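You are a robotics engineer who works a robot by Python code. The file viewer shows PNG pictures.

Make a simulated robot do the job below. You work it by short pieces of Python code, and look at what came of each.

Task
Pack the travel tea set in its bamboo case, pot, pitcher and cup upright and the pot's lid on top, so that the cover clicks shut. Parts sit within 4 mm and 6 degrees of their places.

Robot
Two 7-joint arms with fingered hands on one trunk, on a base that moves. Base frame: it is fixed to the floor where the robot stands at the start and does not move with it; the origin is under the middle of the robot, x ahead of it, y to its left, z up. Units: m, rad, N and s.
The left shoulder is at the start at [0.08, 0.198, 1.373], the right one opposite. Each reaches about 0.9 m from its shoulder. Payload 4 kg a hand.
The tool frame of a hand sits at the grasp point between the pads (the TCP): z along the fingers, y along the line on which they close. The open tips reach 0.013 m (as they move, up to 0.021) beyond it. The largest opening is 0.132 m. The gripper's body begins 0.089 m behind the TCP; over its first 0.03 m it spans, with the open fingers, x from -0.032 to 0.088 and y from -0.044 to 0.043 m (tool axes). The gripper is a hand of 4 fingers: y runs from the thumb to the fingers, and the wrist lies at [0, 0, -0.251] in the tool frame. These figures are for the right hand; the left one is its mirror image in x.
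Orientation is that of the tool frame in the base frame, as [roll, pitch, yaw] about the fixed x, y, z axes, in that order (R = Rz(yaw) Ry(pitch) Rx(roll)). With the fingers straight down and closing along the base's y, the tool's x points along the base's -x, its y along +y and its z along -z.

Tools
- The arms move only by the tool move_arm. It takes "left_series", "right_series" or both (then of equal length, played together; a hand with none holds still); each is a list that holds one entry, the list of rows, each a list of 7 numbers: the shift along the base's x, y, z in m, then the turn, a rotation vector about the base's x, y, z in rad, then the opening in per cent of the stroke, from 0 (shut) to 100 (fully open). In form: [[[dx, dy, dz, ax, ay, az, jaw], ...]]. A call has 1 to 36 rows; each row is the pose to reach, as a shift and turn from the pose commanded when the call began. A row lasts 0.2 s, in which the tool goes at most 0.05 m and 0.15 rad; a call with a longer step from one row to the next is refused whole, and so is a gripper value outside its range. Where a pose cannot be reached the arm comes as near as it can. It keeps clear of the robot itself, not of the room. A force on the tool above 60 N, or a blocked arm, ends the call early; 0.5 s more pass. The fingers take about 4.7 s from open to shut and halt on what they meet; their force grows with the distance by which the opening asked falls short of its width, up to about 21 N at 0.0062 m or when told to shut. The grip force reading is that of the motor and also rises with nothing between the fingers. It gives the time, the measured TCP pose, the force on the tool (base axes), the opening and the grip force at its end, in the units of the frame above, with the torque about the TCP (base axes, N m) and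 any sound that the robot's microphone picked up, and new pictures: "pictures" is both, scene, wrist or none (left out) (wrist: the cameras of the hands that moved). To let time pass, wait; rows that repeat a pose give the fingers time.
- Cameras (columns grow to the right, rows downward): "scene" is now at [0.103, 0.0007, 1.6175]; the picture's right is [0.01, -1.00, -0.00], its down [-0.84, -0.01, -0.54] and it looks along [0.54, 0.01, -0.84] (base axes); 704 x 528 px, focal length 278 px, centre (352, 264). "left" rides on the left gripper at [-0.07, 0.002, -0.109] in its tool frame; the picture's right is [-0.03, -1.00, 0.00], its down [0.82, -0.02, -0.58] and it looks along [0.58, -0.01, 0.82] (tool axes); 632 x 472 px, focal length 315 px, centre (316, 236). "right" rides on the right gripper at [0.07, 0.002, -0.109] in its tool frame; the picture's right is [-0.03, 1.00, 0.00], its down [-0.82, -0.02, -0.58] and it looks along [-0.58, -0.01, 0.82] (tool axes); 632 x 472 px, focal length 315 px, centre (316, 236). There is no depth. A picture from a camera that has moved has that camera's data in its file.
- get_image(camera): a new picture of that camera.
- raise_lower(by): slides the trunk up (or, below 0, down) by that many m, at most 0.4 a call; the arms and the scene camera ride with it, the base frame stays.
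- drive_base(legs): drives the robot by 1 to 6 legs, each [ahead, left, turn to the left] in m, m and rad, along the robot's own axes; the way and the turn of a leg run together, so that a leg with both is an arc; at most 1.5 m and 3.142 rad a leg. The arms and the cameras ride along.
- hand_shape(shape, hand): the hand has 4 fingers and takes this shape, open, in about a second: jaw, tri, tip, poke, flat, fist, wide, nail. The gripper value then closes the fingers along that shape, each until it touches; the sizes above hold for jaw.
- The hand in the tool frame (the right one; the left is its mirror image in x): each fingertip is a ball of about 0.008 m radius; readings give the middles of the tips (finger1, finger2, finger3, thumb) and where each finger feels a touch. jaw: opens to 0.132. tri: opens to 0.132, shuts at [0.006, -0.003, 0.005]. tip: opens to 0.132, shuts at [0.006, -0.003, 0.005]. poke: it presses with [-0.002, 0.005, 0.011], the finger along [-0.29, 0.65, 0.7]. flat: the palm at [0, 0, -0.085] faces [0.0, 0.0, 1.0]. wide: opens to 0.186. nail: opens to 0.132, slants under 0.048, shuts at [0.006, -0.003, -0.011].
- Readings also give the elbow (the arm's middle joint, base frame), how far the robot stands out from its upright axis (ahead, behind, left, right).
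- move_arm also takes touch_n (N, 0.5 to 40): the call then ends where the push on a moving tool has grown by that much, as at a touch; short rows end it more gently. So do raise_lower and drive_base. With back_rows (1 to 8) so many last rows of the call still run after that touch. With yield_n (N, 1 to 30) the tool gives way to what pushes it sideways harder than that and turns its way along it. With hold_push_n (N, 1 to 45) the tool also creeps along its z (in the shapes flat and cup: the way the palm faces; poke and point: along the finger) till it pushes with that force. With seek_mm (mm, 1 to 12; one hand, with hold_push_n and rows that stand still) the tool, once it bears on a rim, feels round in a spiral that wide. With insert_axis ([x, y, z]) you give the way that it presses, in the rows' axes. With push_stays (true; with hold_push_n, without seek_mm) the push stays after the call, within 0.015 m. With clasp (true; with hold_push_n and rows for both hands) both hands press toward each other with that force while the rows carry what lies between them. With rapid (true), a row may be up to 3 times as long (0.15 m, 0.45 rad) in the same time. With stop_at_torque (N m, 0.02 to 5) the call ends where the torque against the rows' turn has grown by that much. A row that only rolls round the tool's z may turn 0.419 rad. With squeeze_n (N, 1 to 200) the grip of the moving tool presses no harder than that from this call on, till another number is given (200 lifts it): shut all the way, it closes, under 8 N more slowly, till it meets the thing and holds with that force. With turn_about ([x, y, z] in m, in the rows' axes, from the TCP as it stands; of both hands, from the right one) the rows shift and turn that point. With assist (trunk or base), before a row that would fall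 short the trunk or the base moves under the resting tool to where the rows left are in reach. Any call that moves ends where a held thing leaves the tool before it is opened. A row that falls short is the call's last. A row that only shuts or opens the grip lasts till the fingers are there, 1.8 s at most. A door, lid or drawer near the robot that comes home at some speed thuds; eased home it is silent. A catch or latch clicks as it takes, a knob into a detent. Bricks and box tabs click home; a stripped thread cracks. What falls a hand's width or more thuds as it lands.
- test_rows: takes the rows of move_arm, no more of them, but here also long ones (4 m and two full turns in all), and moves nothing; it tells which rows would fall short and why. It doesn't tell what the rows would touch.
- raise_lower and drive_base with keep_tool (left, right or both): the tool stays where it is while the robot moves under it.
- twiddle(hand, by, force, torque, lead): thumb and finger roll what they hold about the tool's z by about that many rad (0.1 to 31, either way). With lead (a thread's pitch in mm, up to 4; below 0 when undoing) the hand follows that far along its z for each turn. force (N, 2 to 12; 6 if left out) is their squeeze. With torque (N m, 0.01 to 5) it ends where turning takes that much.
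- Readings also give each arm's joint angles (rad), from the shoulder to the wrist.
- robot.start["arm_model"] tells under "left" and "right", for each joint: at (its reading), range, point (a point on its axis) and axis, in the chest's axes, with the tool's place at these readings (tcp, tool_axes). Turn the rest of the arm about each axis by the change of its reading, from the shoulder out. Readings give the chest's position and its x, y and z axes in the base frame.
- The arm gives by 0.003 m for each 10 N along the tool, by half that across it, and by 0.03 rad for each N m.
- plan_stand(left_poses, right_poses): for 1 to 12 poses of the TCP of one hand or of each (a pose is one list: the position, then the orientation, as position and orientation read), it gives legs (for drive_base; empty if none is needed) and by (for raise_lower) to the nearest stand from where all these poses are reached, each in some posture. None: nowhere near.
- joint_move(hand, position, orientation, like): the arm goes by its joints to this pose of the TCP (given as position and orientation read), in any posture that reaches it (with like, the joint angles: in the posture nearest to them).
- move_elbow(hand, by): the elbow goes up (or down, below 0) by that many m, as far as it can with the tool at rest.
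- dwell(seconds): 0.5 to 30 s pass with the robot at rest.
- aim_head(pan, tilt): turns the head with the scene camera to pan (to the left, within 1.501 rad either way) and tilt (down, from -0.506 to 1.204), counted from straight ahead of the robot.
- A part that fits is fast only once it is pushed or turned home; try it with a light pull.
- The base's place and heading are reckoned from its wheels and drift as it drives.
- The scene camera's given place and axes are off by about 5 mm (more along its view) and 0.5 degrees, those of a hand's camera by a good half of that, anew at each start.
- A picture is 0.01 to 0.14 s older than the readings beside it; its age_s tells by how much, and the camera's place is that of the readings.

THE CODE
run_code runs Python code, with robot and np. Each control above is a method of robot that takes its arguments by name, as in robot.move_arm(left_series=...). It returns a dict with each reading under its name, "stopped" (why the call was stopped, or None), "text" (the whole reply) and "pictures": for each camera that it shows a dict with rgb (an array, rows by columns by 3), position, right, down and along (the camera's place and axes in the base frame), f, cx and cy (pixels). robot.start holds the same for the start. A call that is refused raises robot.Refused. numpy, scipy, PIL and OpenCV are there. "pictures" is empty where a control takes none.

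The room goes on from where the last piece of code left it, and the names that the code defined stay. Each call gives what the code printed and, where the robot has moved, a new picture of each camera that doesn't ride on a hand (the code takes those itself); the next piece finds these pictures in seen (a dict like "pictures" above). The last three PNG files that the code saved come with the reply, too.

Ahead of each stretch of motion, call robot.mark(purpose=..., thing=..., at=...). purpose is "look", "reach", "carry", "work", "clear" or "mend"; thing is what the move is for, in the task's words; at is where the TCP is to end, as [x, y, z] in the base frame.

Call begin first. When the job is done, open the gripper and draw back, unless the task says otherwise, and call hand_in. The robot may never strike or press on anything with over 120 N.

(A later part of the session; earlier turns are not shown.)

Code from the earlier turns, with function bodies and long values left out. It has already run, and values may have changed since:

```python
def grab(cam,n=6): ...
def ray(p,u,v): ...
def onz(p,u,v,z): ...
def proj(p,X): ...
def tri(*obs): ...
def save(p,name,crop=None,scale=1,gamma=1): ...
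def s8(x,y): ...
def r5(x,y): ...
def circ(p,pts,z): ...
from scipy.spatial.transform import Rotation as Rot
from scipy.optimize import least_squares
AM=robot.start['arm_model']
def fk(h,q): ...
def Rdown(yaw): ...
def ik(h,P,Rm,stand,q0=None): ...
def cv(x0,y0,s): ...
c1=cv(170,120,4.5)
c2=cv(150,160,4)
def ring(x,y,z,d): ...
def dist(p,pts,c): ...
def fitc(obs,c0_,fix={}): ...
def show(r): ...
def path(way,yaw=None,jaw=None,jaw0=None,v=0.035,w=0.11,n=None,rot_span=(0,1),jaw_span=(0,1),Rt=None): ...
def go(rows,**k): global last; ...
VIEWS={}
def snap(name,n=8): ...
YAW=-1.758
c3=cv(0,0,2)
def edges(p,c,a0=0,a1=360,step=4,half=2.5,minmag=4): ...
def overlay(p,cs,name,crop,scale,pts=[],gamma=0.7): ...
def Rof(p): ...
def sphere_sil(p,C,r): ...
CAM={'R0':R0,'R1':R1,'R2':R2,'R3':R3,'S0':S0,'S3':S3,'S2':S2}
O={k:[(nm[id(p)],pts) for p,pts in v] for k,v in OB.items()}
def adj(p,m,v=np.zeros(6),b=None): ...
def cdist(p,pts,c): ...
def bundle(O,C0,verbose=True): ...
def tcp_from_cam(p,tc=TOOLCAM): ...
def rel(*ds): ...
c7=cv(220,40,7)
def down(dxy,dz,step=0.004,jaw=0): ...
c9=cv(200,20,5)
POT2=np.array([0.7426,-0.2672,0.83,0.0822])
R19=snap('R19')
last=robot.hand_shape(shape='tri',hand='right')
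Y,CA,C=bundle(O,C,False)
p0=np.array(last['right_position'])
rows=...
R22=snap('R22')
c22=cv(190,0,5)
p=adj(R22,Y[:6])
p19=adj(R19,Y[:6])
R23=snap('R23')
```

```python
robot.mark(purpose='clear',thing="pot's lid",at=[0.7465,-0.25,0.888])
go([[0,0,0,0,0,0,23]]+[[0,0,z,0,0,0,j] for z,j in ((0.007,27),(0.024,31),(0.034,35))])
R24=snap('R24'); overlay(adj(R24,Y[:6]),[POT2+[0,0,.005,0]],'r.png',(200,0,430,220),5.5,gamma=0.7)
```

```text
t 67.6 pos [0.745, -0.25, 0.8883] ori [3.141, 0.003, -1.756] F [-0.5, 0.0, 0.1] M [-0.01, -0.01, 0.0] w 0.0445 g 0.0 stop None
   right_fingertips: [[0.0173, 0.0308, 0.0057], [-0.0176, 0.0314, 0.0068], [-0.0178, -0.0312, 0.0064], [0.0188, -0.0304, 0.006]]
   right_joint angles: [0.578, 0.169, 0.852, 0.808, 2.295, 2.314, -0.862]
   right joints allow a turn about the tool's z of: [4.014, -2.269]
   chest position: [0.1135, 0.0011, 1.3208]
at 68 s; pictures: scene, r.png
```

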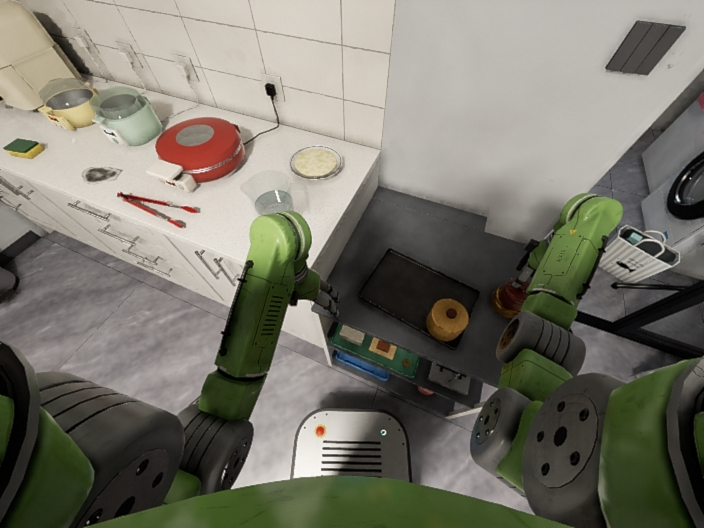

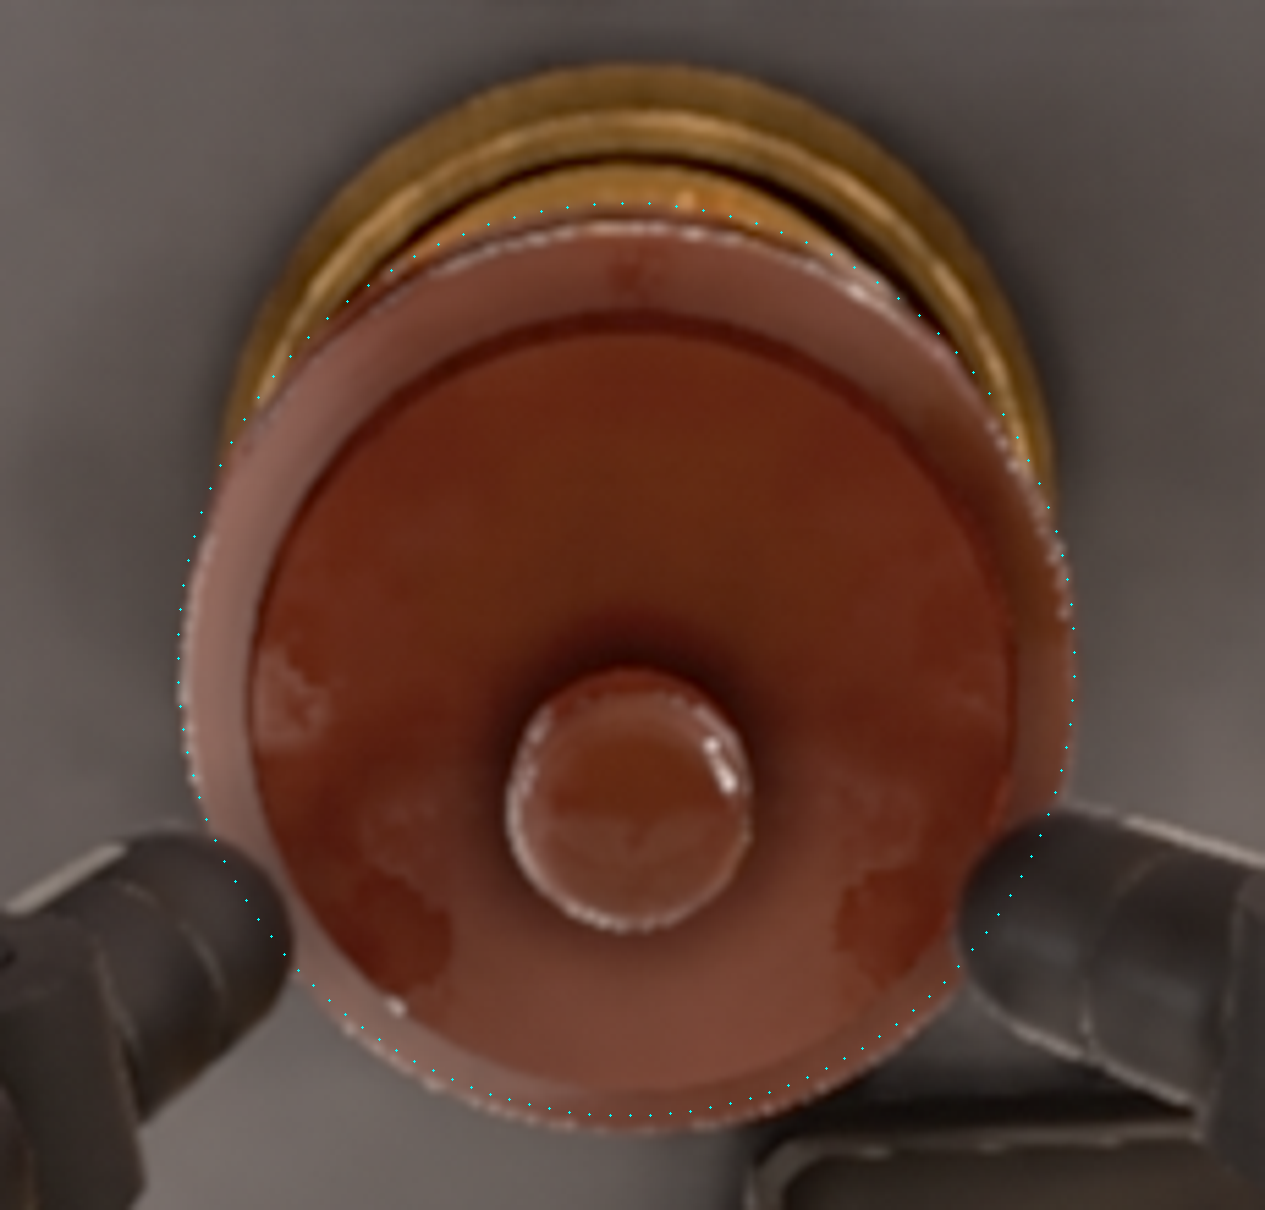

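```python
c24=cv(200,0,5.5); c8=cv(150,40,4)
for k in ('R8','R13','R19','R24','R23'): CAM[k]=VIEWS[k]
O['sh']=[('R7',c7([(70,690),(105,500),(270,240),(1050,245),(1195,470),(1243,690)])),('R8',c8([(270,440),(305,320),(380,215),(975,235),(1040,340),(1062,420)])),('R24',c24([(220,440),(255,325),(1015,310),(1057,470)])),('R19',c9([(203,520),(240,370),(950,370),(990,540)]))]
C['sh']=np.array([.742,-.268,.772,.1])
O['case']+= [('R8',c8([(287,470),(340,330),(480,197),(665,145),(850,192),(985,315),(1045,445)])),('R24',c24([(255,400),(320,255),(460,145),(635,108),(810,145),(945,262),(1028,460)])),('R19',c9([(232,480),(300,335),(430,217),(595,178),(760,215),(885,318),(968,500)]))]
Y,CA,C=bundle(O,C,False); print(Y[:6].round(4),{k:C[k].round(4) for k in ('sh','case','cov','covknob','lid','dome','lidknob')})
print('lid now',fitc([(CA['R24'],c24([(180,700),(260,405),(440,258),(630,218),(860,285),(1010,440),(1078,680),(830,1088),(620,1133),(430,1088)]))],[.742,-.267,.835,.082],{3:.0817}))
print('knob now',fitc([(CA['R24'],c24([(505,810),(753,808),(630,933),(630,690)]))],[.742,-.267,.853,.02],{3:.0203}))
print('cov bottom',fitc([(CA['R1'],c1([(365,68),(240,112),(520,125),(595,235)])),(CA['R20'],c3([(920,15),(965,62),(1030,85)])),(CA['R2'],c2([(230,35),(520,48),(600,160)]))],np.r_[C['cov'][:2],.755,.1],{0:C['cov'][0],1:C['cov'][1],3:C['cov'][3]}))
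cx,cy=C['case'][:2]
overlay(CA['R0'],[C['case'],[cx,cy,.772,.0995],[cx,cy,.747,.0995]],'a.png',(245,330,325,405),12)
overlay(CA['R0'],[C['cov'],np.r_[C['cov'][:2],.751,C['cov'][3]],C['covknob']],'b.png',(350,260,470,380),8)
S24=grab('scene',10); overlay(adj(S24,Y[6:12]),[],'c.png',(410,260,550,350),9)
```

```text
[-0.0001  0.002   0.0016  0.0056 -0.0007  0.0045] {'sh': array([ 0.7416, -0.2663,  0.7703,  0.102 ]), 'case': array([ 0.7415, -0.268 ,  0.7818,  0.0919]), 'cov': array([ 0.5922, -0.0962,  0.8268,  0.099 ]), 'covknob': array([ 0.5928, -0.0972,  0.8424,  0.0257]), 'lid': array([ 0.7059, -0.016 ,  0.7628,  0.0813]), 'dome': array([ 0.7058, -0.0159,  0.7662,  0.0672]), 'lidknob': array([ 0.7061, -0.0158,  0.7809,  0.0199])}
lid now (array([ 0.7426, -0.2667,  0.8378,  0.0817]), 0.35)
knob now (array([ 0.7423, -0.2671,  0.8579,  0.0203]), 0.02)
cov bottom (array([ 0.5922, -0.0962,  0.7499,  0.099 ]), 0.91)
at 68 s; pictures: a.png, b.png, c.png
```

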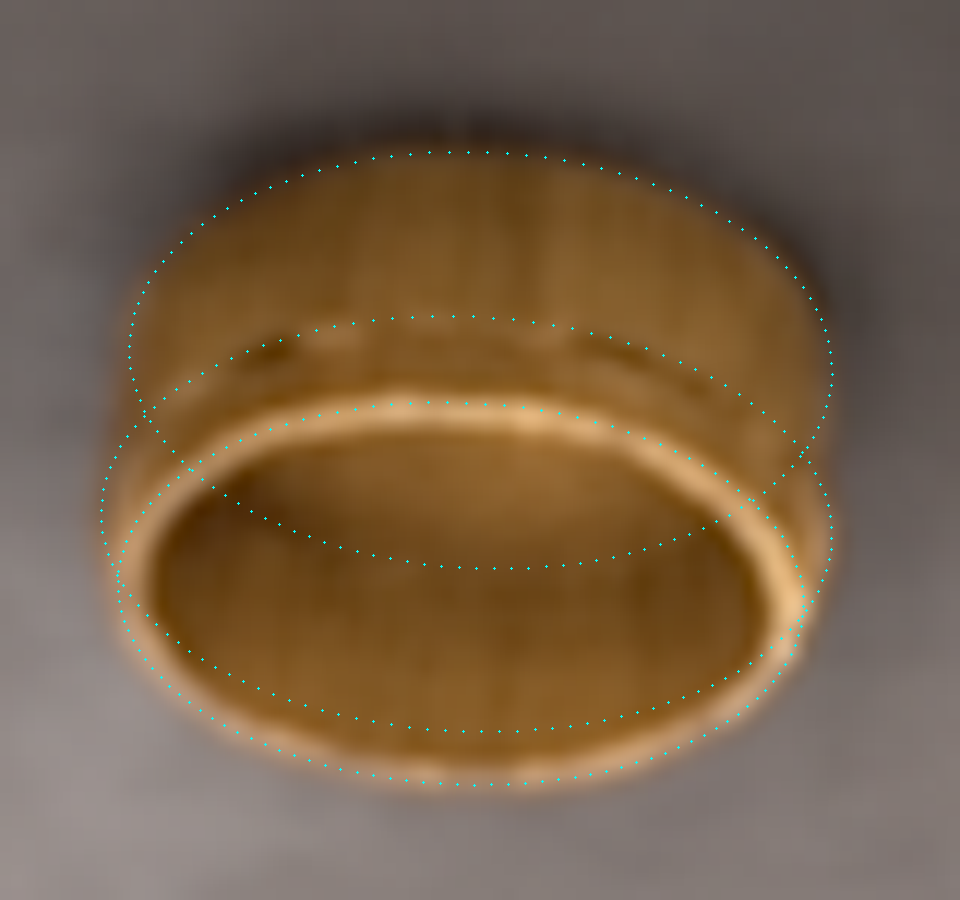

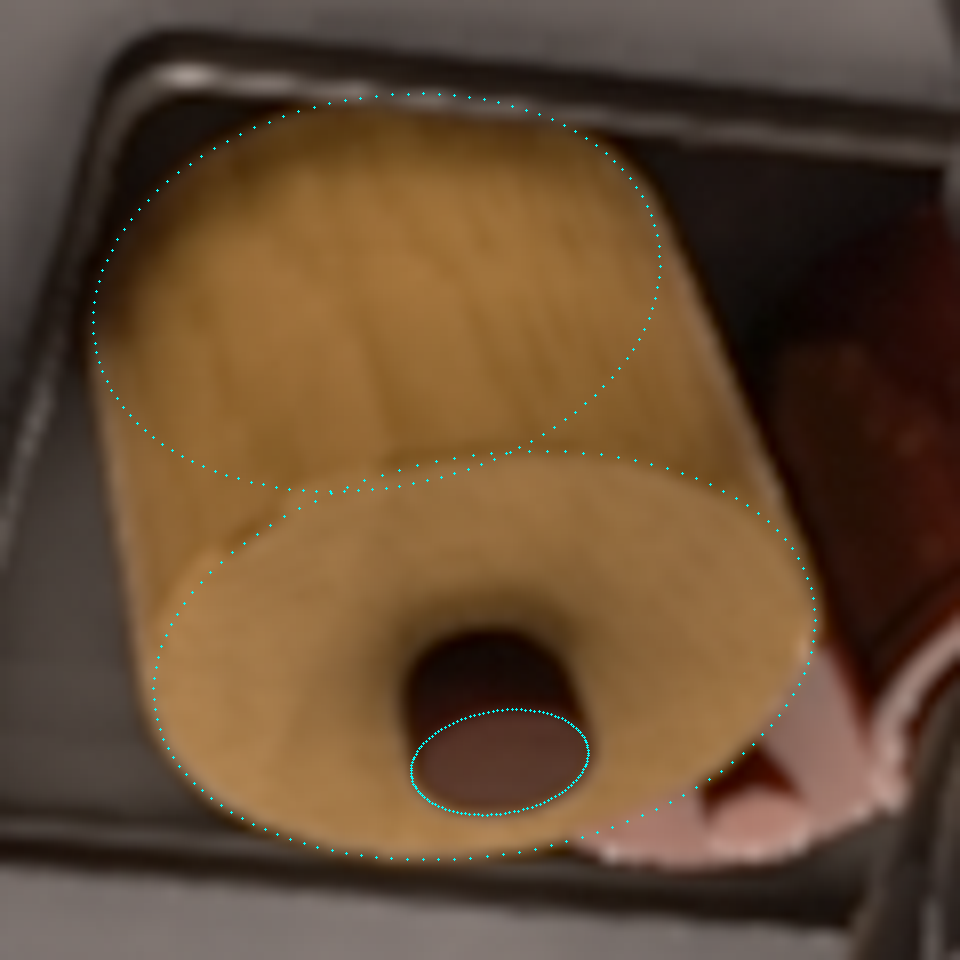

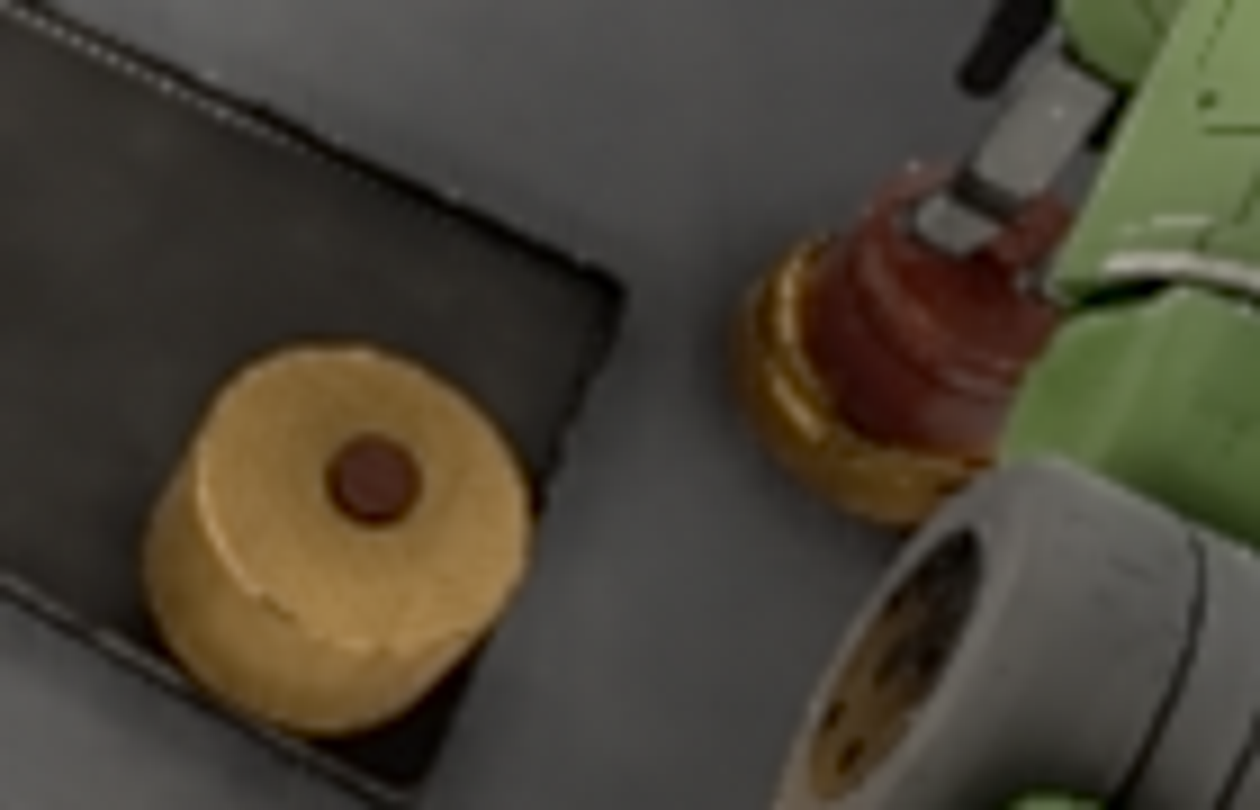

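```python
ST=(0.16,-0.2,-0.15,1.32)
def Rt_(yaw,tilt): return Rdown(yaw)@Rot.from_euler('x',tilt).as_matrix()
def chest2w(v,st=ST): return Rot.from_euler('z',st[2]).as_matrix()@np.array(v,float)+[st[0],st[1],st[3]]
yh=np.pi+ST[2]
print(Rt_(yh,-np.pi/2).round(2),Rt_(yh,np.pi/2).round(2))
H=chest2w([0.47,0.04,-0.30]); print('H',H)
def sim(h,q,P0,P1,y0,y1,t0,t1,n=8):
    for u in np.linspace(0,1,n+1):
        q,e=ik(h,P0+(P1-P0)*u,Rt_(y0+(y1-y0)*u,t0+(t1-t0)*u),ST,q); pts=fk(h,q)[2]
        print('  ',h,round(u,2),q.round(2),round(e,4),'elbow',chest2w(pts[3]).round(2),'wrist',chest2w(pts[5]).round(2))
    return q
qr=sim('right',np.array(last['right_joint angles']),np.array([0.70,-0.27,0.93]),H,2*np.pi-1.756,yh,0,-np.pi/2)
ql=sim('left',np.array(last['left_joint angles']),chest2w([0.369,0.115,-0.351]),chest2w([0.452,0.10,-0.30]),yh,yh,0,np.pi/2)
ql2=sim('left',ql,chest2w([0.452,0.06,-0.30]),np.array([0.742,-0.267,0.89]),yh,yh,np.pi/2,0)
```

```text
[[-0.99  0.    0.15]
 [ 0.15  0.    0.99]
 [-0.    1.   -0.  ]] [[-0.99  0.   -0.15]
 [ 0.15  0.   -0.99]
 [-0.   -1.   -0.  ]]
H [ 0.63069993 -0.23068508  1.02      ]
   right 0.0 [-0.42  0.26  0.84  0.8   2.19  2.45 -0.49] 0.0 elbow [ 0.41 -0.35  1.11] wrist [ 0.7  -0.27  1.18]
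   right 0.12 [-0.38  0.42  0.81  0.6   2.17  2.64 -0.45] 0.0 elbow [ 0.44 -0.35  1.14] wrist [ 0.74 -0.28  1.19]
   right 0.25 [-0.32  0.53  0.75  0.48  2.21  2.78 -0.39] 0.0 elbow [ 0.46 -0.36  1.16] wrist [ 0.76 -0.31  1.18]
   right 0.38 [-0.25  0.57  0.74  0.39  2.37  2.83 -0.26] 0.0 elbow [ 0.47 -0.38  1.17] wrist [ 0.78 -0.35  1.17]
   right 0.5 [-0.17  0.51  0.77  0.39  2.59  2.83 -0.08] 0.0 elbow [ 0.46 -0.4   1.16] wrist [ 0.77 -0.4   1.15]
   right 0.62 [-0.1   0.39  0.72  0.6   2.83  2.83  0.14] 0.0043 elbow [ 0.44 -0.42  1.12] wrist [ 0.75 -0.43  1.13]
   right 0.75 [-0.08  0.3   0.93  0.45  2.83  2.83  0.2 ] 0.0555 elbow [ 0.43 -0.42  1.14] wrist [ 0.74 -0.44  1.14]
   right 0.88 [-0.06  0.19  1.1   0.42  2.83  2.83  0.28] 0.1081 elbow [ 0.41 -0.43  1.14] wrist [ 0.72 -0.45  1.15]
   right 1.0 [-0.11  0.49 -0.21  2.06  2.83  2.83  0.96] 0.1536 elbow [ 0.37 -0.41  1.02] wrist [ 0.61 -0.42  1.21]
   left 0.0 [-0.28 -0.87  1.62  1.29  1.91  2.79 -2.52] 0.0 elbow [ 0.28 -0.02  1.11] wrist [ 0.54 -0.14  1.22]
   left 0.12 [-0.12 -0.81  1.55  1.34  2.11  2.81 -2.6 ] 0.0 elbow [ 0.29 -0.02  1.1 ] wrist [ 0.56 -0.1   1.22]
   left 0.25 [ 0.03 -0.73  1.47  1.34  2.32  2.83 -2.65] 0.0 elbow [ 0.29 -0.02  1.1 ] wrist [ 0.58 -0.05  1.21]
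   left 0.38 [ 0.16 -0.65  1.39  1.31  2.54  2.83 -2.68] 0.0 elbow [ 0.31 -0.02  1.09] wrist [ 0.59 -0.01  1.2 ]
   left 0.5 [ 0.26 -0.55  1.27  1.28  2.76  2.83 -2.68] 0.0 elbow [ 0.32 -0.01  1.08] wrist [0.61 0.02 1.17]
   left 0.62 [ 0.3  -0.52  1.4   1.02  2.83  2.83 -2.76] 0.0222 elbow [ 0.34 -0.01  1.1 ] wrist [0.63 0.04 1.16]
   left 0.75 [ 0.32 -0.44  1.63  0.52  2.83  2.83 -2.93] 0.055 elbow [ 0.36 -0.    1.14] wrist [0.67 0.05 1.15]
   left 0.88 [ 0.31 -0.24  1.63  0.21  2.83  2.83 -2.97] 0.0878 elbow [0.4  0.   1.16] wrist [0.7  0.05 1.13]
   left 1.0 [ 0.3  -0.14  1.63  0.06  2.83  2.83 -2.97] 0.1223 elbow [0.41 0.01 1.18] wrist [0.71 0.05 1.13]
   left 0.0 [ 0.22 -0.13  1.63  0.06  2.83  2.83 -2.97] 0.1312 elbow [ 0.42 -0.01  1.18] wrist [0.72 0.02 1.14]
   left 0.12 [ 0.2  -0.07  1.47  0.2   2.83  2.83 -2.97] 0.1024 elbow [ 0.43 -0.01  1.16] wrist [0.73 0.01 1.14]
   left 0.25 [ 0.11  0.06  0.63  1.36  2.83  2.83 -2.54] 0.071 elbow [ 0.41 -0.02  1.05] wrist [ 0.7  -0.03  1.15]
   left 0.38 [ 0.09  0.49 -0.21  1.83  2.83  2.83 -2.47] 0.0351 elbow [ 0.43 -0.03  1.02] wrist [ 0.71 -0.04  1.15]
   left 0.5 [ 0.03  0.51 -0.21  1.8   2.83  2.68 -2.35] 0.014 elbow [ 0.43 -0.04  1.02] wrist [ 0.71 -0.07  1.15]
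   left 0.62 [-0.05  0.54 -0.21  1.76  2.74  2.59 -2.28] 0.0 elbow [ 0.44 -0.05  1.03] wrist [ 0.72 -0.11  1.15]
   left 0.75 [-0.15  0.61 -0.22  1.68  2.5   2.6  -2.3 ] 0.0 elbow [ 0.45 -0.07  1.04] wrist [ 0.72 -0.16  1.15]
   left 0.88 [-0.25  0.69 -0.24  1.55  2.32  2.55 -2.27] 0.0 elbow [ 0.46 -0.1   1.06] wrist [ 0.73 -0.21  1.15]
   left 1.0 [-0.34  0.8  -0.27  1.37  2.2   2.44 -2.18] 0.0 elbow [ 0.48 -0.13  1.08] wrist [ 0.74 -0.27  1.14]
at 68 s; pictures: none, as the robot has not moved
```

```python
def ikdir(h,P,zd,q0):
    m=AM[h]; rg=np.array(m['range'])[:6]; mid=rg.mean(1); hw=(rg[:,1]-rg[:,0])/2
    def f(q):
        p,R,_=fk(h,np.r_[q,0]); mg=hw-abs(q-mid)
        return np.r_[(p-P)*30,(R[:,2]-zd)*8,0.02*np.exp(-mg/0.25)]
    s=least_squares(f,np.clip(q0[:6],rg[:,0]+.011,rg[:,1]-.011),bounds=(rg[:,0]+.01,rg[:,1]-.01),max_nfev=40)
    return s.x,np.linalg.norm(s.fun[:6])/30,(hw-abs(s.x-mid)).min()
import time,itertools
t0=time.time(); res=[]
for x,y,dz,a in itertools.product((0.5,0.57),(-0.02,0.06),(-0.14,-0.2,-0.26),(0,20,35)):
    a_=np.radians(a); n=np.array([0,np.sin(a_),np.cos(a_)]); Hc=np.array([x,y,dz])
    qr,er,mr=ikdir('right',Hc,n,np.array([0,0.2,0.3,1.0,-1.0,2.2]))
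    ql,el,ml=ikdir('left',Hc+0.026*n,-n,np.array([0,0,1.3,0.8,2.3,2.6]))
    print(x,y,dz,a,'R',qr.round(2),round(er,3),round(mr,2),'L',ql.round(2),round(el,3),round(ml,2))
print(time.time()-t0)
```

```text
0.5 -0.02 -0.14 0 R [-0.4   0.31  0.22  0.8  -0.82  2.27] 0.0 0.59 L [-0.48  0.48  1.65  0.04  1.85  2.85] 0.047 0.01
0.5 -0.02 -0.14 20 R [-0.21  0.12  0.39  0.91 -1.01  2.01] 0.0 0.85 L [-0.29  0.48  1.65  0.04  2.25  2.85] 0.031 0.01
0.5 -0.02 -0.14 35 R [-0.08  0.05  0.44  1.04 -1.21  1.89] 0.0 0.9 L [-0.14  0.12  1.65  0.53  2.57  2.85] 0.012 0.01
0.5 -0.02 -0.2 0 R [-0.4   0.64 -0.21  0.65 -1.29  2.85] 0.003 0.01 L [-0.48  0.39  1.65  0.04  1.85  2.85] 0.016 0.01
0.5 -0.02 -0.2 20 R [-0.21  0.31  0.16  0.74 -1.22  2.33] 0.0 0.53 L [-0.28  0.12  1.65  0.43  2.24  2.85] 0.012 0.01
0.5 -0.02 -0.2 35 R [-0.08  0.15  0.32  0.85 -1.35  2.13] 0.0 0.73 L [-0.14 -0.02  1.57  0.7   2.61  2.78] 0.0 0.08
0.5 -0.02 -0.26 0 R [-0.4   0.57 -0.21  0.63 -1.29  2.85] 0.039 0.01 L [-0.48  0.19  1.63  0.22  1.91  2.79] 0.0 0.03
0.5 -0.02 -0.26 20 R [-0.21  0.6  -0.21  0.55 -1.68  2.85] 0.012 0.01 L [-0.28 -0.03  1.56  0.62  2.33  2.74] 0.0 0.1
0.5 -0.02 -0.26 35 R [-0.08  0.4   0.04  0.64 -1.63  2.49] 0.0 0.38 L [-0.14 -0.07  1.32  0.96  2.68  2.69] 0.0 0.17
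0.5 0.06 -0.14 0 R [-0.55  0.57  0.04  0.63 -0.94  2.45] 0.0 0.42 L [-0.32  0.46  1.65  0.04  1.85  2.85] 0.069 0.01
0.5 0.06 -0.14 20 R [-0.39  0.24  0.33  0.82 -0.97  1.98] 0.0 0.78 L [-0.11  0.45  1.65  0.04  2.29  2.85] 0.058 0.01
0.5 0.06 -0.14 35 R [-0.26  0.09  0.45  0.97 -1.14  1.77] 0.0 0.9 L [0.05 0.08 1.65 0.53 2.64 2.85] 0.042 0.01
0.5 0.06 -0.2 0 R [-0.55  0.73 -0.21  0.51 -1.29  2.85] 0.02 0.01 L [-0.32  0.37  1.65  0.04  1.85  2.85] 0.044 0.01
0.5 0.06 -0.2 20 R [-0.39  0.47  0.07  0.6  -1.21  2.35] 0.0 0.51 L [-0.1   0.07  1.65  0.47  2.29  2.85] 0.039 0.01
0.5 0.06 -0.2 35 R [-0.26  0.22  0.3   0.79 -1.26  2.01] 0.0 0.75 L [ 0.05 -0.08  1.65  0.62  2.59  2.85] 0.016 0.01
0.5 0.06 -0.26 0 R [-0.55  0.66 -0.21  0.5  -1.29  2.85] 0.055 0.01 L [-0.32  0.07  1.65  0.35  1.85  2.85] 0.02 0.01
0.5 0.06 -0.26 20 R [-0.38  0.72 -0.21  0.36 -1.67  2.85] 0.021 0.01 L [-0.1  -0.13  1.65  0.62  2.26  2.85] 0.007 0.01
0.5 0.06 -0.26 35 R [-0.26  0.51  0.    0.52 -1.53  2.39] 0.0 0.46 L [ 0.05 -0.18  1.56  0.73  2.62  2.78] 0.0 0.08
0.57 -0.02 -0.14 0 R [-0.35  0.9  -0.21  0.38 -1.29  2.85] 0.005 0.01 L [-0.42  0.83  1.24  0.04  1.85  2.85] 0.022 0.01
0.57 -0.02 -0.14 20 R [-0.18  0.54  0.12  0.62 -1.14  2.23] 0.0 0.58 L [-0.25  0.66  1.41  0.09  2.29  2.8 ] 0.0 0.06
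0.57 -0.02 -0.14 35 R [-0.07  0.39  0.27  0.76 -1.29  2.03] 0.0 0.72 L [-0.12  0.48  1.38  0.35  2.66  2.72] 0.0 0.14
0.57 -0.02 -0.2 0 R [-0.35  0.8  -0.21  0.41 -1.29  2.85] 0.035 0.01 L [-0.42  0.7   1.27  0.07  1.91  2.8 ] 0.0 0.04
0.57 -0.02 -0.2 20 R [-0.18  0.85 -0.21  0.33 -1.64  2.81] 0.013 0.05 L [-0.25  0.47  1.38  0.28  2.38  2.69] 0.0 0.18
0.57 -0.02 -0.2 35 R [-0.07  0.63  0.    0.52 -1.55  2.39] 0.0 0.46 L [-0.12  0.35  1.23  0.62  2.69  2.68] 0.0 0.17
0.57 -0.02 -0.26 0 R [-0.35  0.72 -0.21  0.41 -1.29  2.85] 0.069 0.01 L [-0.42  0.54  1.22  0.24  2.02  2.67] 0.0 0.19
0.57 -0.02 -0.26 20 R [-0.17  0.77 -0.21  0.33 -1.67  2.81] 0.045 0.05 L [-0.25  0.34  1.27  0.48  2.46  2.58] 0.0 0.28
0.57 -0.02 -0.26 35 R [-0.06  0.8  -0.21  0.33 -1.83  2.67] 0.024 0.19 L [-0.12  0.32  0.92  0.94  2.7   2.66] 0.0 0.16
0.57 0.06 -0.14 0 R [-0.48  0.94 -0.21  0.33 -1.17  2.73] 0.025 0.14 L [-0.27  0.62  1.49  0.04  1.85  2.85] 0.033 0.01
0.57 0.06 -0.14 20 R [-0.34  0.75 -0.04  0.46 -1.19  2.32] 0.0 0.42 L [-0.09  0.56  1.55  0.04  2.26  2.85] 0.01 0.01
0.57 0.06 -0.14 35 R [-0.23  0.46  0.23  0.7  -1.22  1.94] 0.0 0.67 L [0.04 0.48 1.52 0.14 2.59 2.82] 0.0 0.04
0.57 0.06 -0.2 0 R [-0.48  0.86 -0.21  0.33 -1.22  2.78] 0.054 0.09 L [-0.27  0.55  1.47  0.04  1.85  2.85] 0.003 0.01
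0.57 0.06 -0.2 20 R [-0.33  0.86 -0.21  0.33 -1.4   2.56] 0.025 0.24 L [-0.09  0.4   1.52  0.18  2.32  2.77] 0.0 0.09
0.57 0.06 -0.2 35 R [-0.23  0.88 -0.2   0.33 -1.57  2.44] 0.0 0.25 L [0.04 0.31 1.43 0.37 2.65 2.73] 0.0 0.13
0.57 0.06 -0.26 0 R [-0.48  0.78 -0.21  0.33 -1.22  2.78] 0.086 0.08 L [-0.27  0.39  1.41  0.22  1.98  2.71] 0.0 0.15
0.57 0.06 -0.26 20 R [-0.32  0.78 -0.21  0.33 -1.42  2.56] 0.056 0.24 L [-0.09  0.26  1.41  0.39  2.41  2.66] 0.0 0.2
0.57 0.06 -0.26 35 R [-0.22  0.81 -0.21  0.33 -1.6   2.44] 0.03 0.24 L [0.04 0.22 1.22 0.64 2.69 2.68] 0.0 0.17
1.342409372329712
at 68 s; pictures: none, as the robot has not moved
```

```python
robot.mark(purpose='mend',thing="pot's lid",at=[0.7465,-0.25,0.8537])
go([[0,0,z,0,0,0,j] for z,j in ((-0.007,31),(-0.019,27),(-0.030,23),(-0.034,21),(-0.034,0))],squeeze_n=12)
R25=snap('R25'); overlay(adj(R25,Y[:6]),[],'r.png',(190,0,440,260),5,gamma=0.7)
```

```text
t 69.7 pos [0.7453, -0.2512, 0.8554] ori [3.141, 0.003, -1.756] F [-0.3, -1.0, 0.3] M [-0.04, 0.02, -0.01] w 0.0189 g 11.8 stop None
   right_fingertips: [[0.0182, 0.0129, 0.0034], [-0.0177, 0.0057, 0.0012], [-0.0187, -0.0062, 0.0014], [0.0185, -0.0165, 0.0043]]
   right_touch: [[0.0186, 0.0082, 0.0039], -, -, [0.0181, -0.0102, 0.0041]]
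   right_joint angles: [0.578, 0.188, 0.752, 0.82, 2.368, 2.199, -0.789]
   right joints allow a turn about the tool's z of: [3.84, -2.269]
   chest position: [0.1134, 0.0011, 1.3208]
at 70 s; pictures: scene, r.png
```

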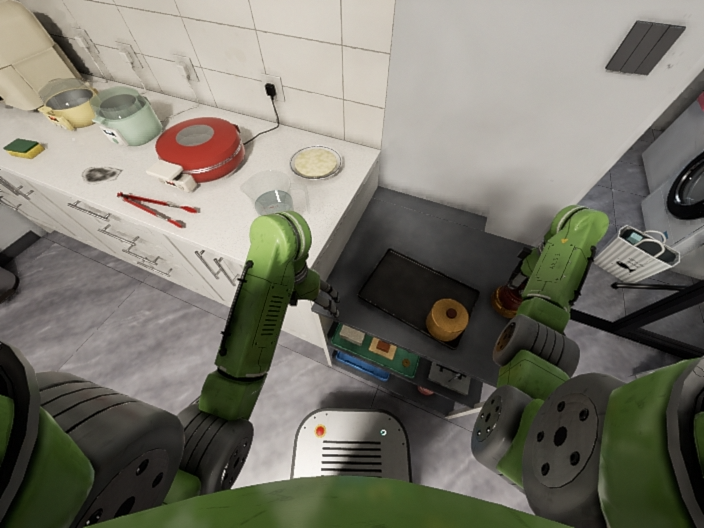

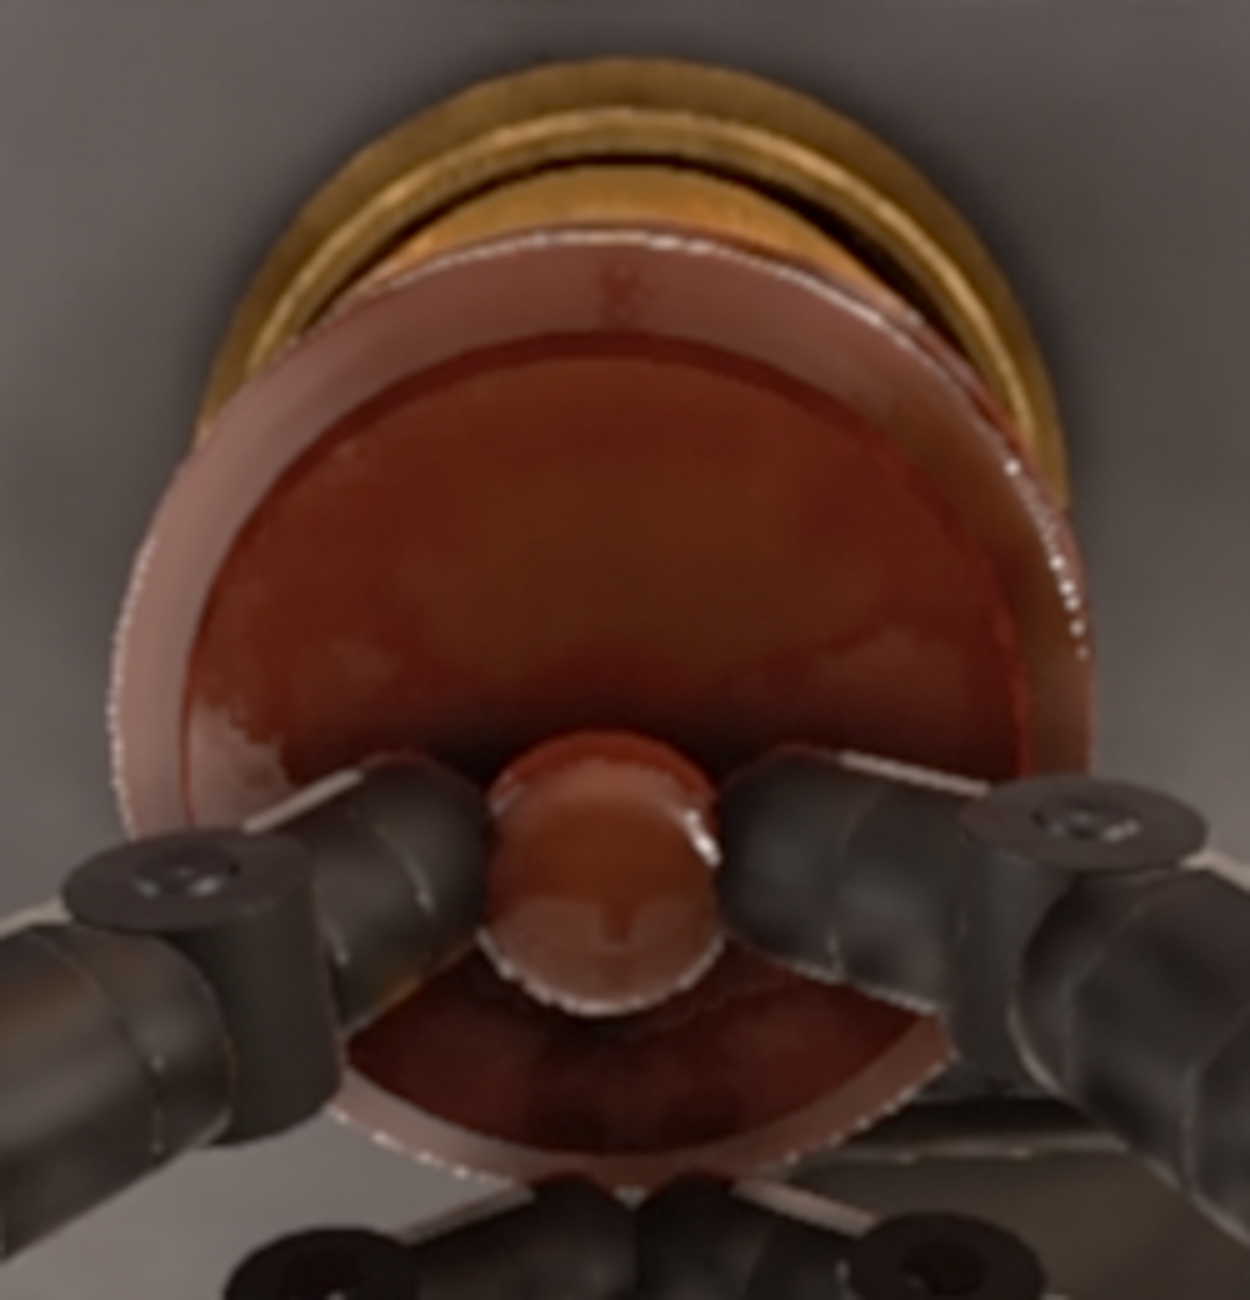

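```python
robot.mark(purpose='carry',thing="pot's lid",at=[0.705,-0.27,0.925])
go(path(rel([0,0,0.025])+[[0.705,-0.27,0.925]],jaw=0,n=7))
R26=snap('R26'); overlay(adj(R26,Y[:6]),[],'r.png',(190,0,440,260),5,gamma=0.7)
best=[]
for x,y,dz,a,b in itertools.product((0.5,0.54),(-0.06,-0.02),(-0.2,-0.23,-0.26),(25,32),(-8,0,8,16)):
    a_=np.radians(a); b_=np.radians(b); n=np.array([-np.sin(b_),np.sin(a_)*np.cos(b_),np.cos(a_)*np.cos(b_)]); Hc=np.array([x,y,dz])
    qr,er,mr=ikdir('right',Hc,n,np.array([0,0.2,0.3,1.0,-1.0,2.2]))
    ql,el,ml=ikdir('left',Hc+0.06*n,-n,np.array([0,0,1.3,0.8,2.3,2.6]))
    if er<.002 and el<.002: best.append((round(min(mr,ml),2),x,y,dz,a,b,qr.round(2).tolist(),ql.round(2).tolist()))
for b in sorted(best)[::-1][:10]: print(b)
```

```text
t 71.6 pos [0.7065, -0.2682, 0.9249] ori [3.141, 0.003, -1.756] F [-0.6, -0.5, -1.3] M [0.01, 0.01, -0.01] w 0.016 g 12.0 stop None
   right_fingertips: [[0.0186, 0.0138, 0.0039], [-0.0181, 0.0061, 0.0027], [-0.0185, -0.0051, 0.0022], [0.0185, -0.0165, 0.0043]]
   right_touch: [[0.0174, 0.0088, 0.0053], -, -, [0.0185, -0.011, 0.0051]]
   right_joint angles: [0.635, -0.017, 1.091, 0.855, 2.162, 2.499, -1.052]
   right joints allow a turn about the tool's z of: [4.363, -2.269]
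   chest position: [0.1136, 0.0009, 1.3208]
(np.float64(0.18), 0.54, -0.06, -0.23, 32, 0, [-0.01, 0.6, -0.08, 0.55, -1.7, 2.62], [-0.2, 0.23, 1.39, 0.59, 2.62, 2.68])
(np.float64(0.18), 0.54, -0.06, -0.26, 32, -8, [-0.01, 0.45, 0.02, 0.55, -1.5, 2.41], [-0.18, 0.37, 1.28, 0.4, 2.65, 2.68])
(np.float64(0.15), 0.5, -0.06, -0.26, 32, 0, [-0.01, 0.47, -0.07, 0.66, -1.74, 2.66], [-0.22, -0.02, 1.45, 0.8, 2.6, 2.71])
(np.float64(0.14), 0.54, -0.02, -0.26, 32, -8, [-0.11, 0.47, 0.02, 0.53, -1.43, 2.35], [-0.11, 0.34, 1.38, 0.29, 2.61, 2.72])
(np.float64(0.14), 0.54, -0.06, -0.2, 32, 0, [-0.01, 0.41, 0.14, 0.69, -1.46, 2.35], [-0.2, 0.29, 1.47, 0.46, 2.59, 2.72])
(np.float64(0.14), 0.54, -0.06, -0.23, 32, -8, [-0.01, 0.28, 0.2, 0.7, -1.33, 2.18], [-0.18, 0.43, 1.35, 0.29, 2.62, 2.72])
(np.float64(0.13), 0.54, -0.02, -0.23, 32, 0, [-0.1, 0.62, -0.07, 0.5, -1.63, 2.56], [-0.11, 0.18, 1.5, 0.5, 2.59, 2.73])
(np.float64(0.13), 0.5, -0.06, -0.26, 32, -8, [-0.01, 0.18, 0.2, 0.74, -1.38, 2.26], [-0.2, 0.15, 1.5, 0.43, 2.61, 2.74])
(np.float64(0.12), 0.54, -0.06, -0.2, 25, 0, [-0.07, 0.49, 0.04, 0.63, -1.42, 2.46], [-0.27, 0.38, 1.52, 0.29, 2.43, 2.74])
(np.float64(0.11), 0.54, -0.06, -0.23, 25, -8, [-0.08, 0.36, 0.12, 0.63, -1.26, 2.29], [-0.25, 0.52, 1.36, 0.17, 2.46, 2.75])
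at 72 s; pictures: scene, r.png
```

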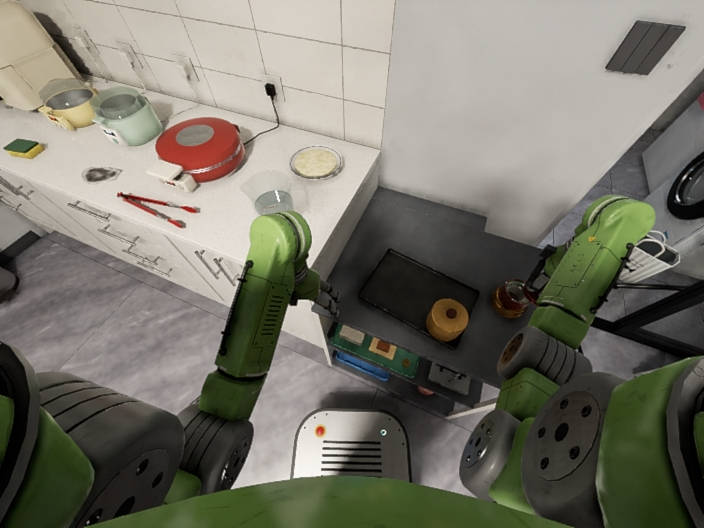

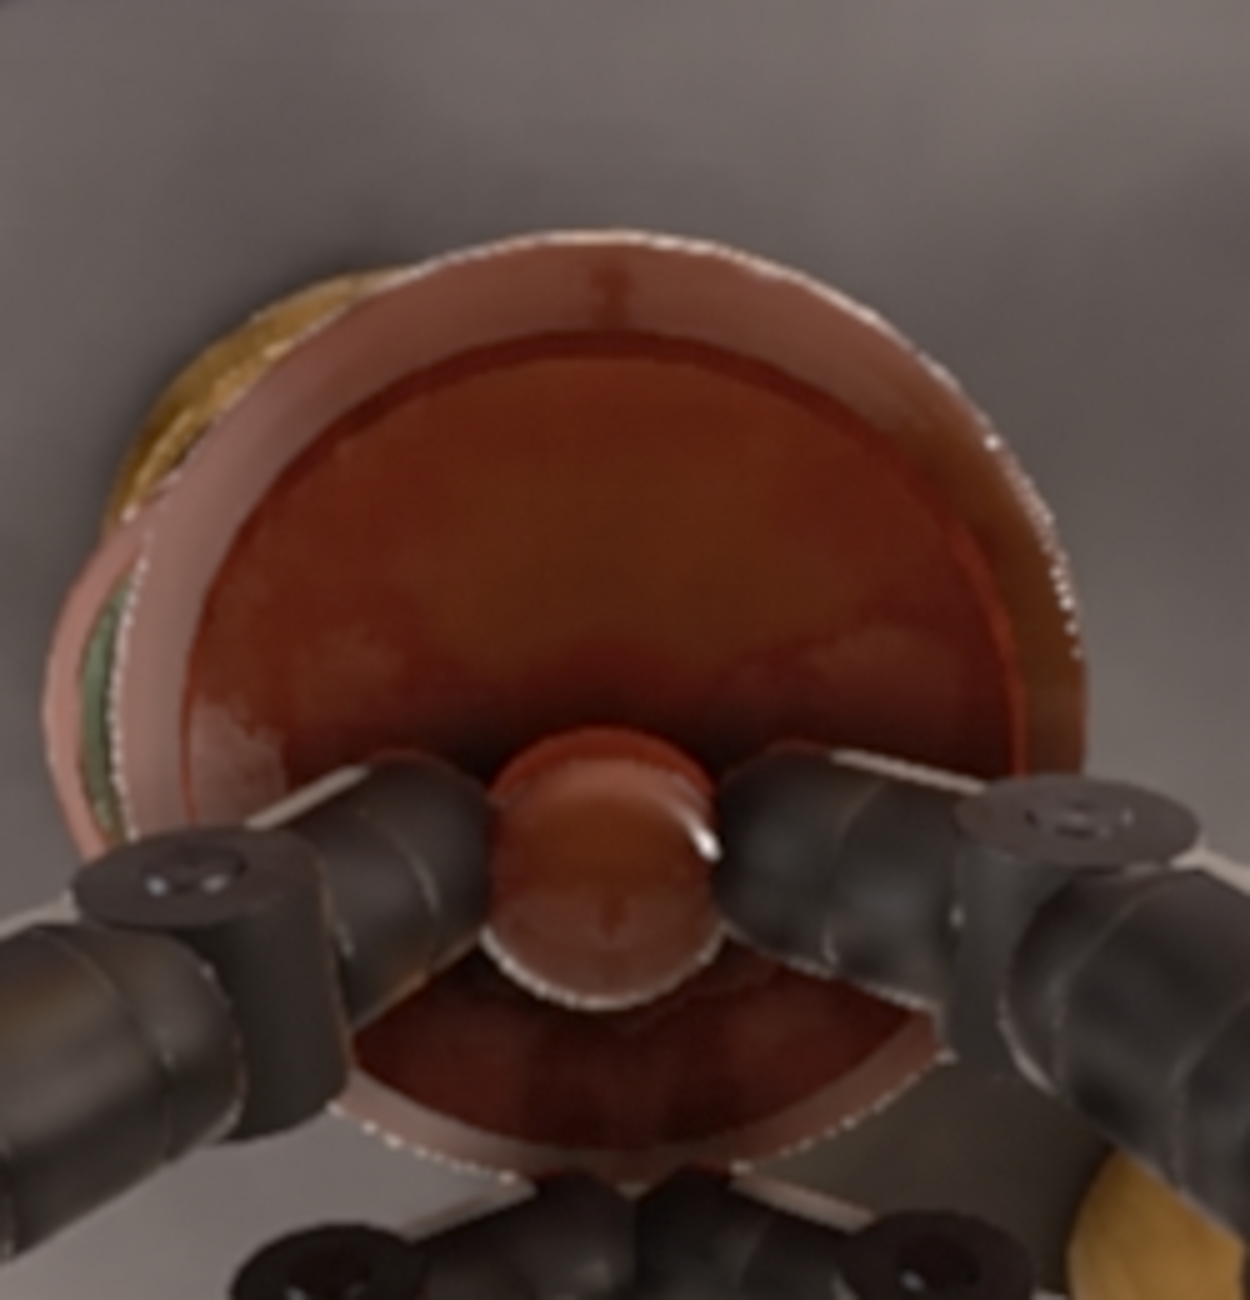

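```python
def showL(r):
    print('t',r['clock'],'L pos',r['left_position'],'ori',r['left_orientation'],'F',r['left_ft_force'],'M',r['left_moment'],'w',r['left_width'],'g',r['left_grasp_force'],'stop',r['stopped'])
    for l in r['text'].split('\n'):
        if l.startswith(('left_fingertips','left_touch','left_joint','left_mean','left_elbow')): print('  ',l)
print(last['robot x, y, heading'])
robot.mark(purpose='carry',thing="pot's lid",at=[0.54,-0.73,0.925])
last=robot.drive_base(legs=[[0.023,-0.207,-0.527]]); show(last); showL(last); print(last['robot x, y, heading'],last['chest axes'])
L1=grab('left',6); save(L1,'l.png',None,2,0.7)
```

```text
[0.1139, 0.0009, 0.377]
t 74.0 pos [0.5374, -0.7293, 0.9225] ori [3.136, 0.005, -2.28] F [-0.8, 0.5, -1.9] M [0.04, 0.02, 0.04] w 0.0162 g 12.2 stop None
   right_fingertips: [[0.0186, 0.0138, 0.0039], [-0.0181, 0.0061, 0.0027], [-0.0185, -0.0051, 0.0022], [0.0185, -0.0165, 0.0043]]
   right_touch: [[0.0179, 0.0079, 0.005], -, -, [0.0184, -0.0117, 0.005]]
   right_joint angles: [0.635, -0.016, 1.089, 0.852, 2.162, 2.499, -1.052]
   chest position: [0.1597, -0.2012, 1.3205]
t 74.0 L pos [0.5413, -0.1413, 0.9586] ori [3.138, -0.002, 2.996] F [0.4, 0.3, -0.2] M [0.04, -0.01, 0.01] w 0.1315 g 0.0 stop None
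   left_fingertips: [[-0.0183, 0.0737, 0.0054], [0.0183, 0.0745, 0.0055], [0.0182, -0.0739, 0.0046], [-0.018, -0.0737, 0.0053]]
   left_joint angles: [-0.279, -0.845, 1.573, 1.311, 1.927, 2.773, -2.506]
   left_elbow: [0.2757, -0.0198, 1.1081]
[0.1592, -0.1974, -0.148] [[0.9896, -0.1435, -0.0017], [0.1435, 0.9896, 0.0024], [0.0014, -0.0026, 1.0]]
at 74 s; pictures: scene, l.png
```

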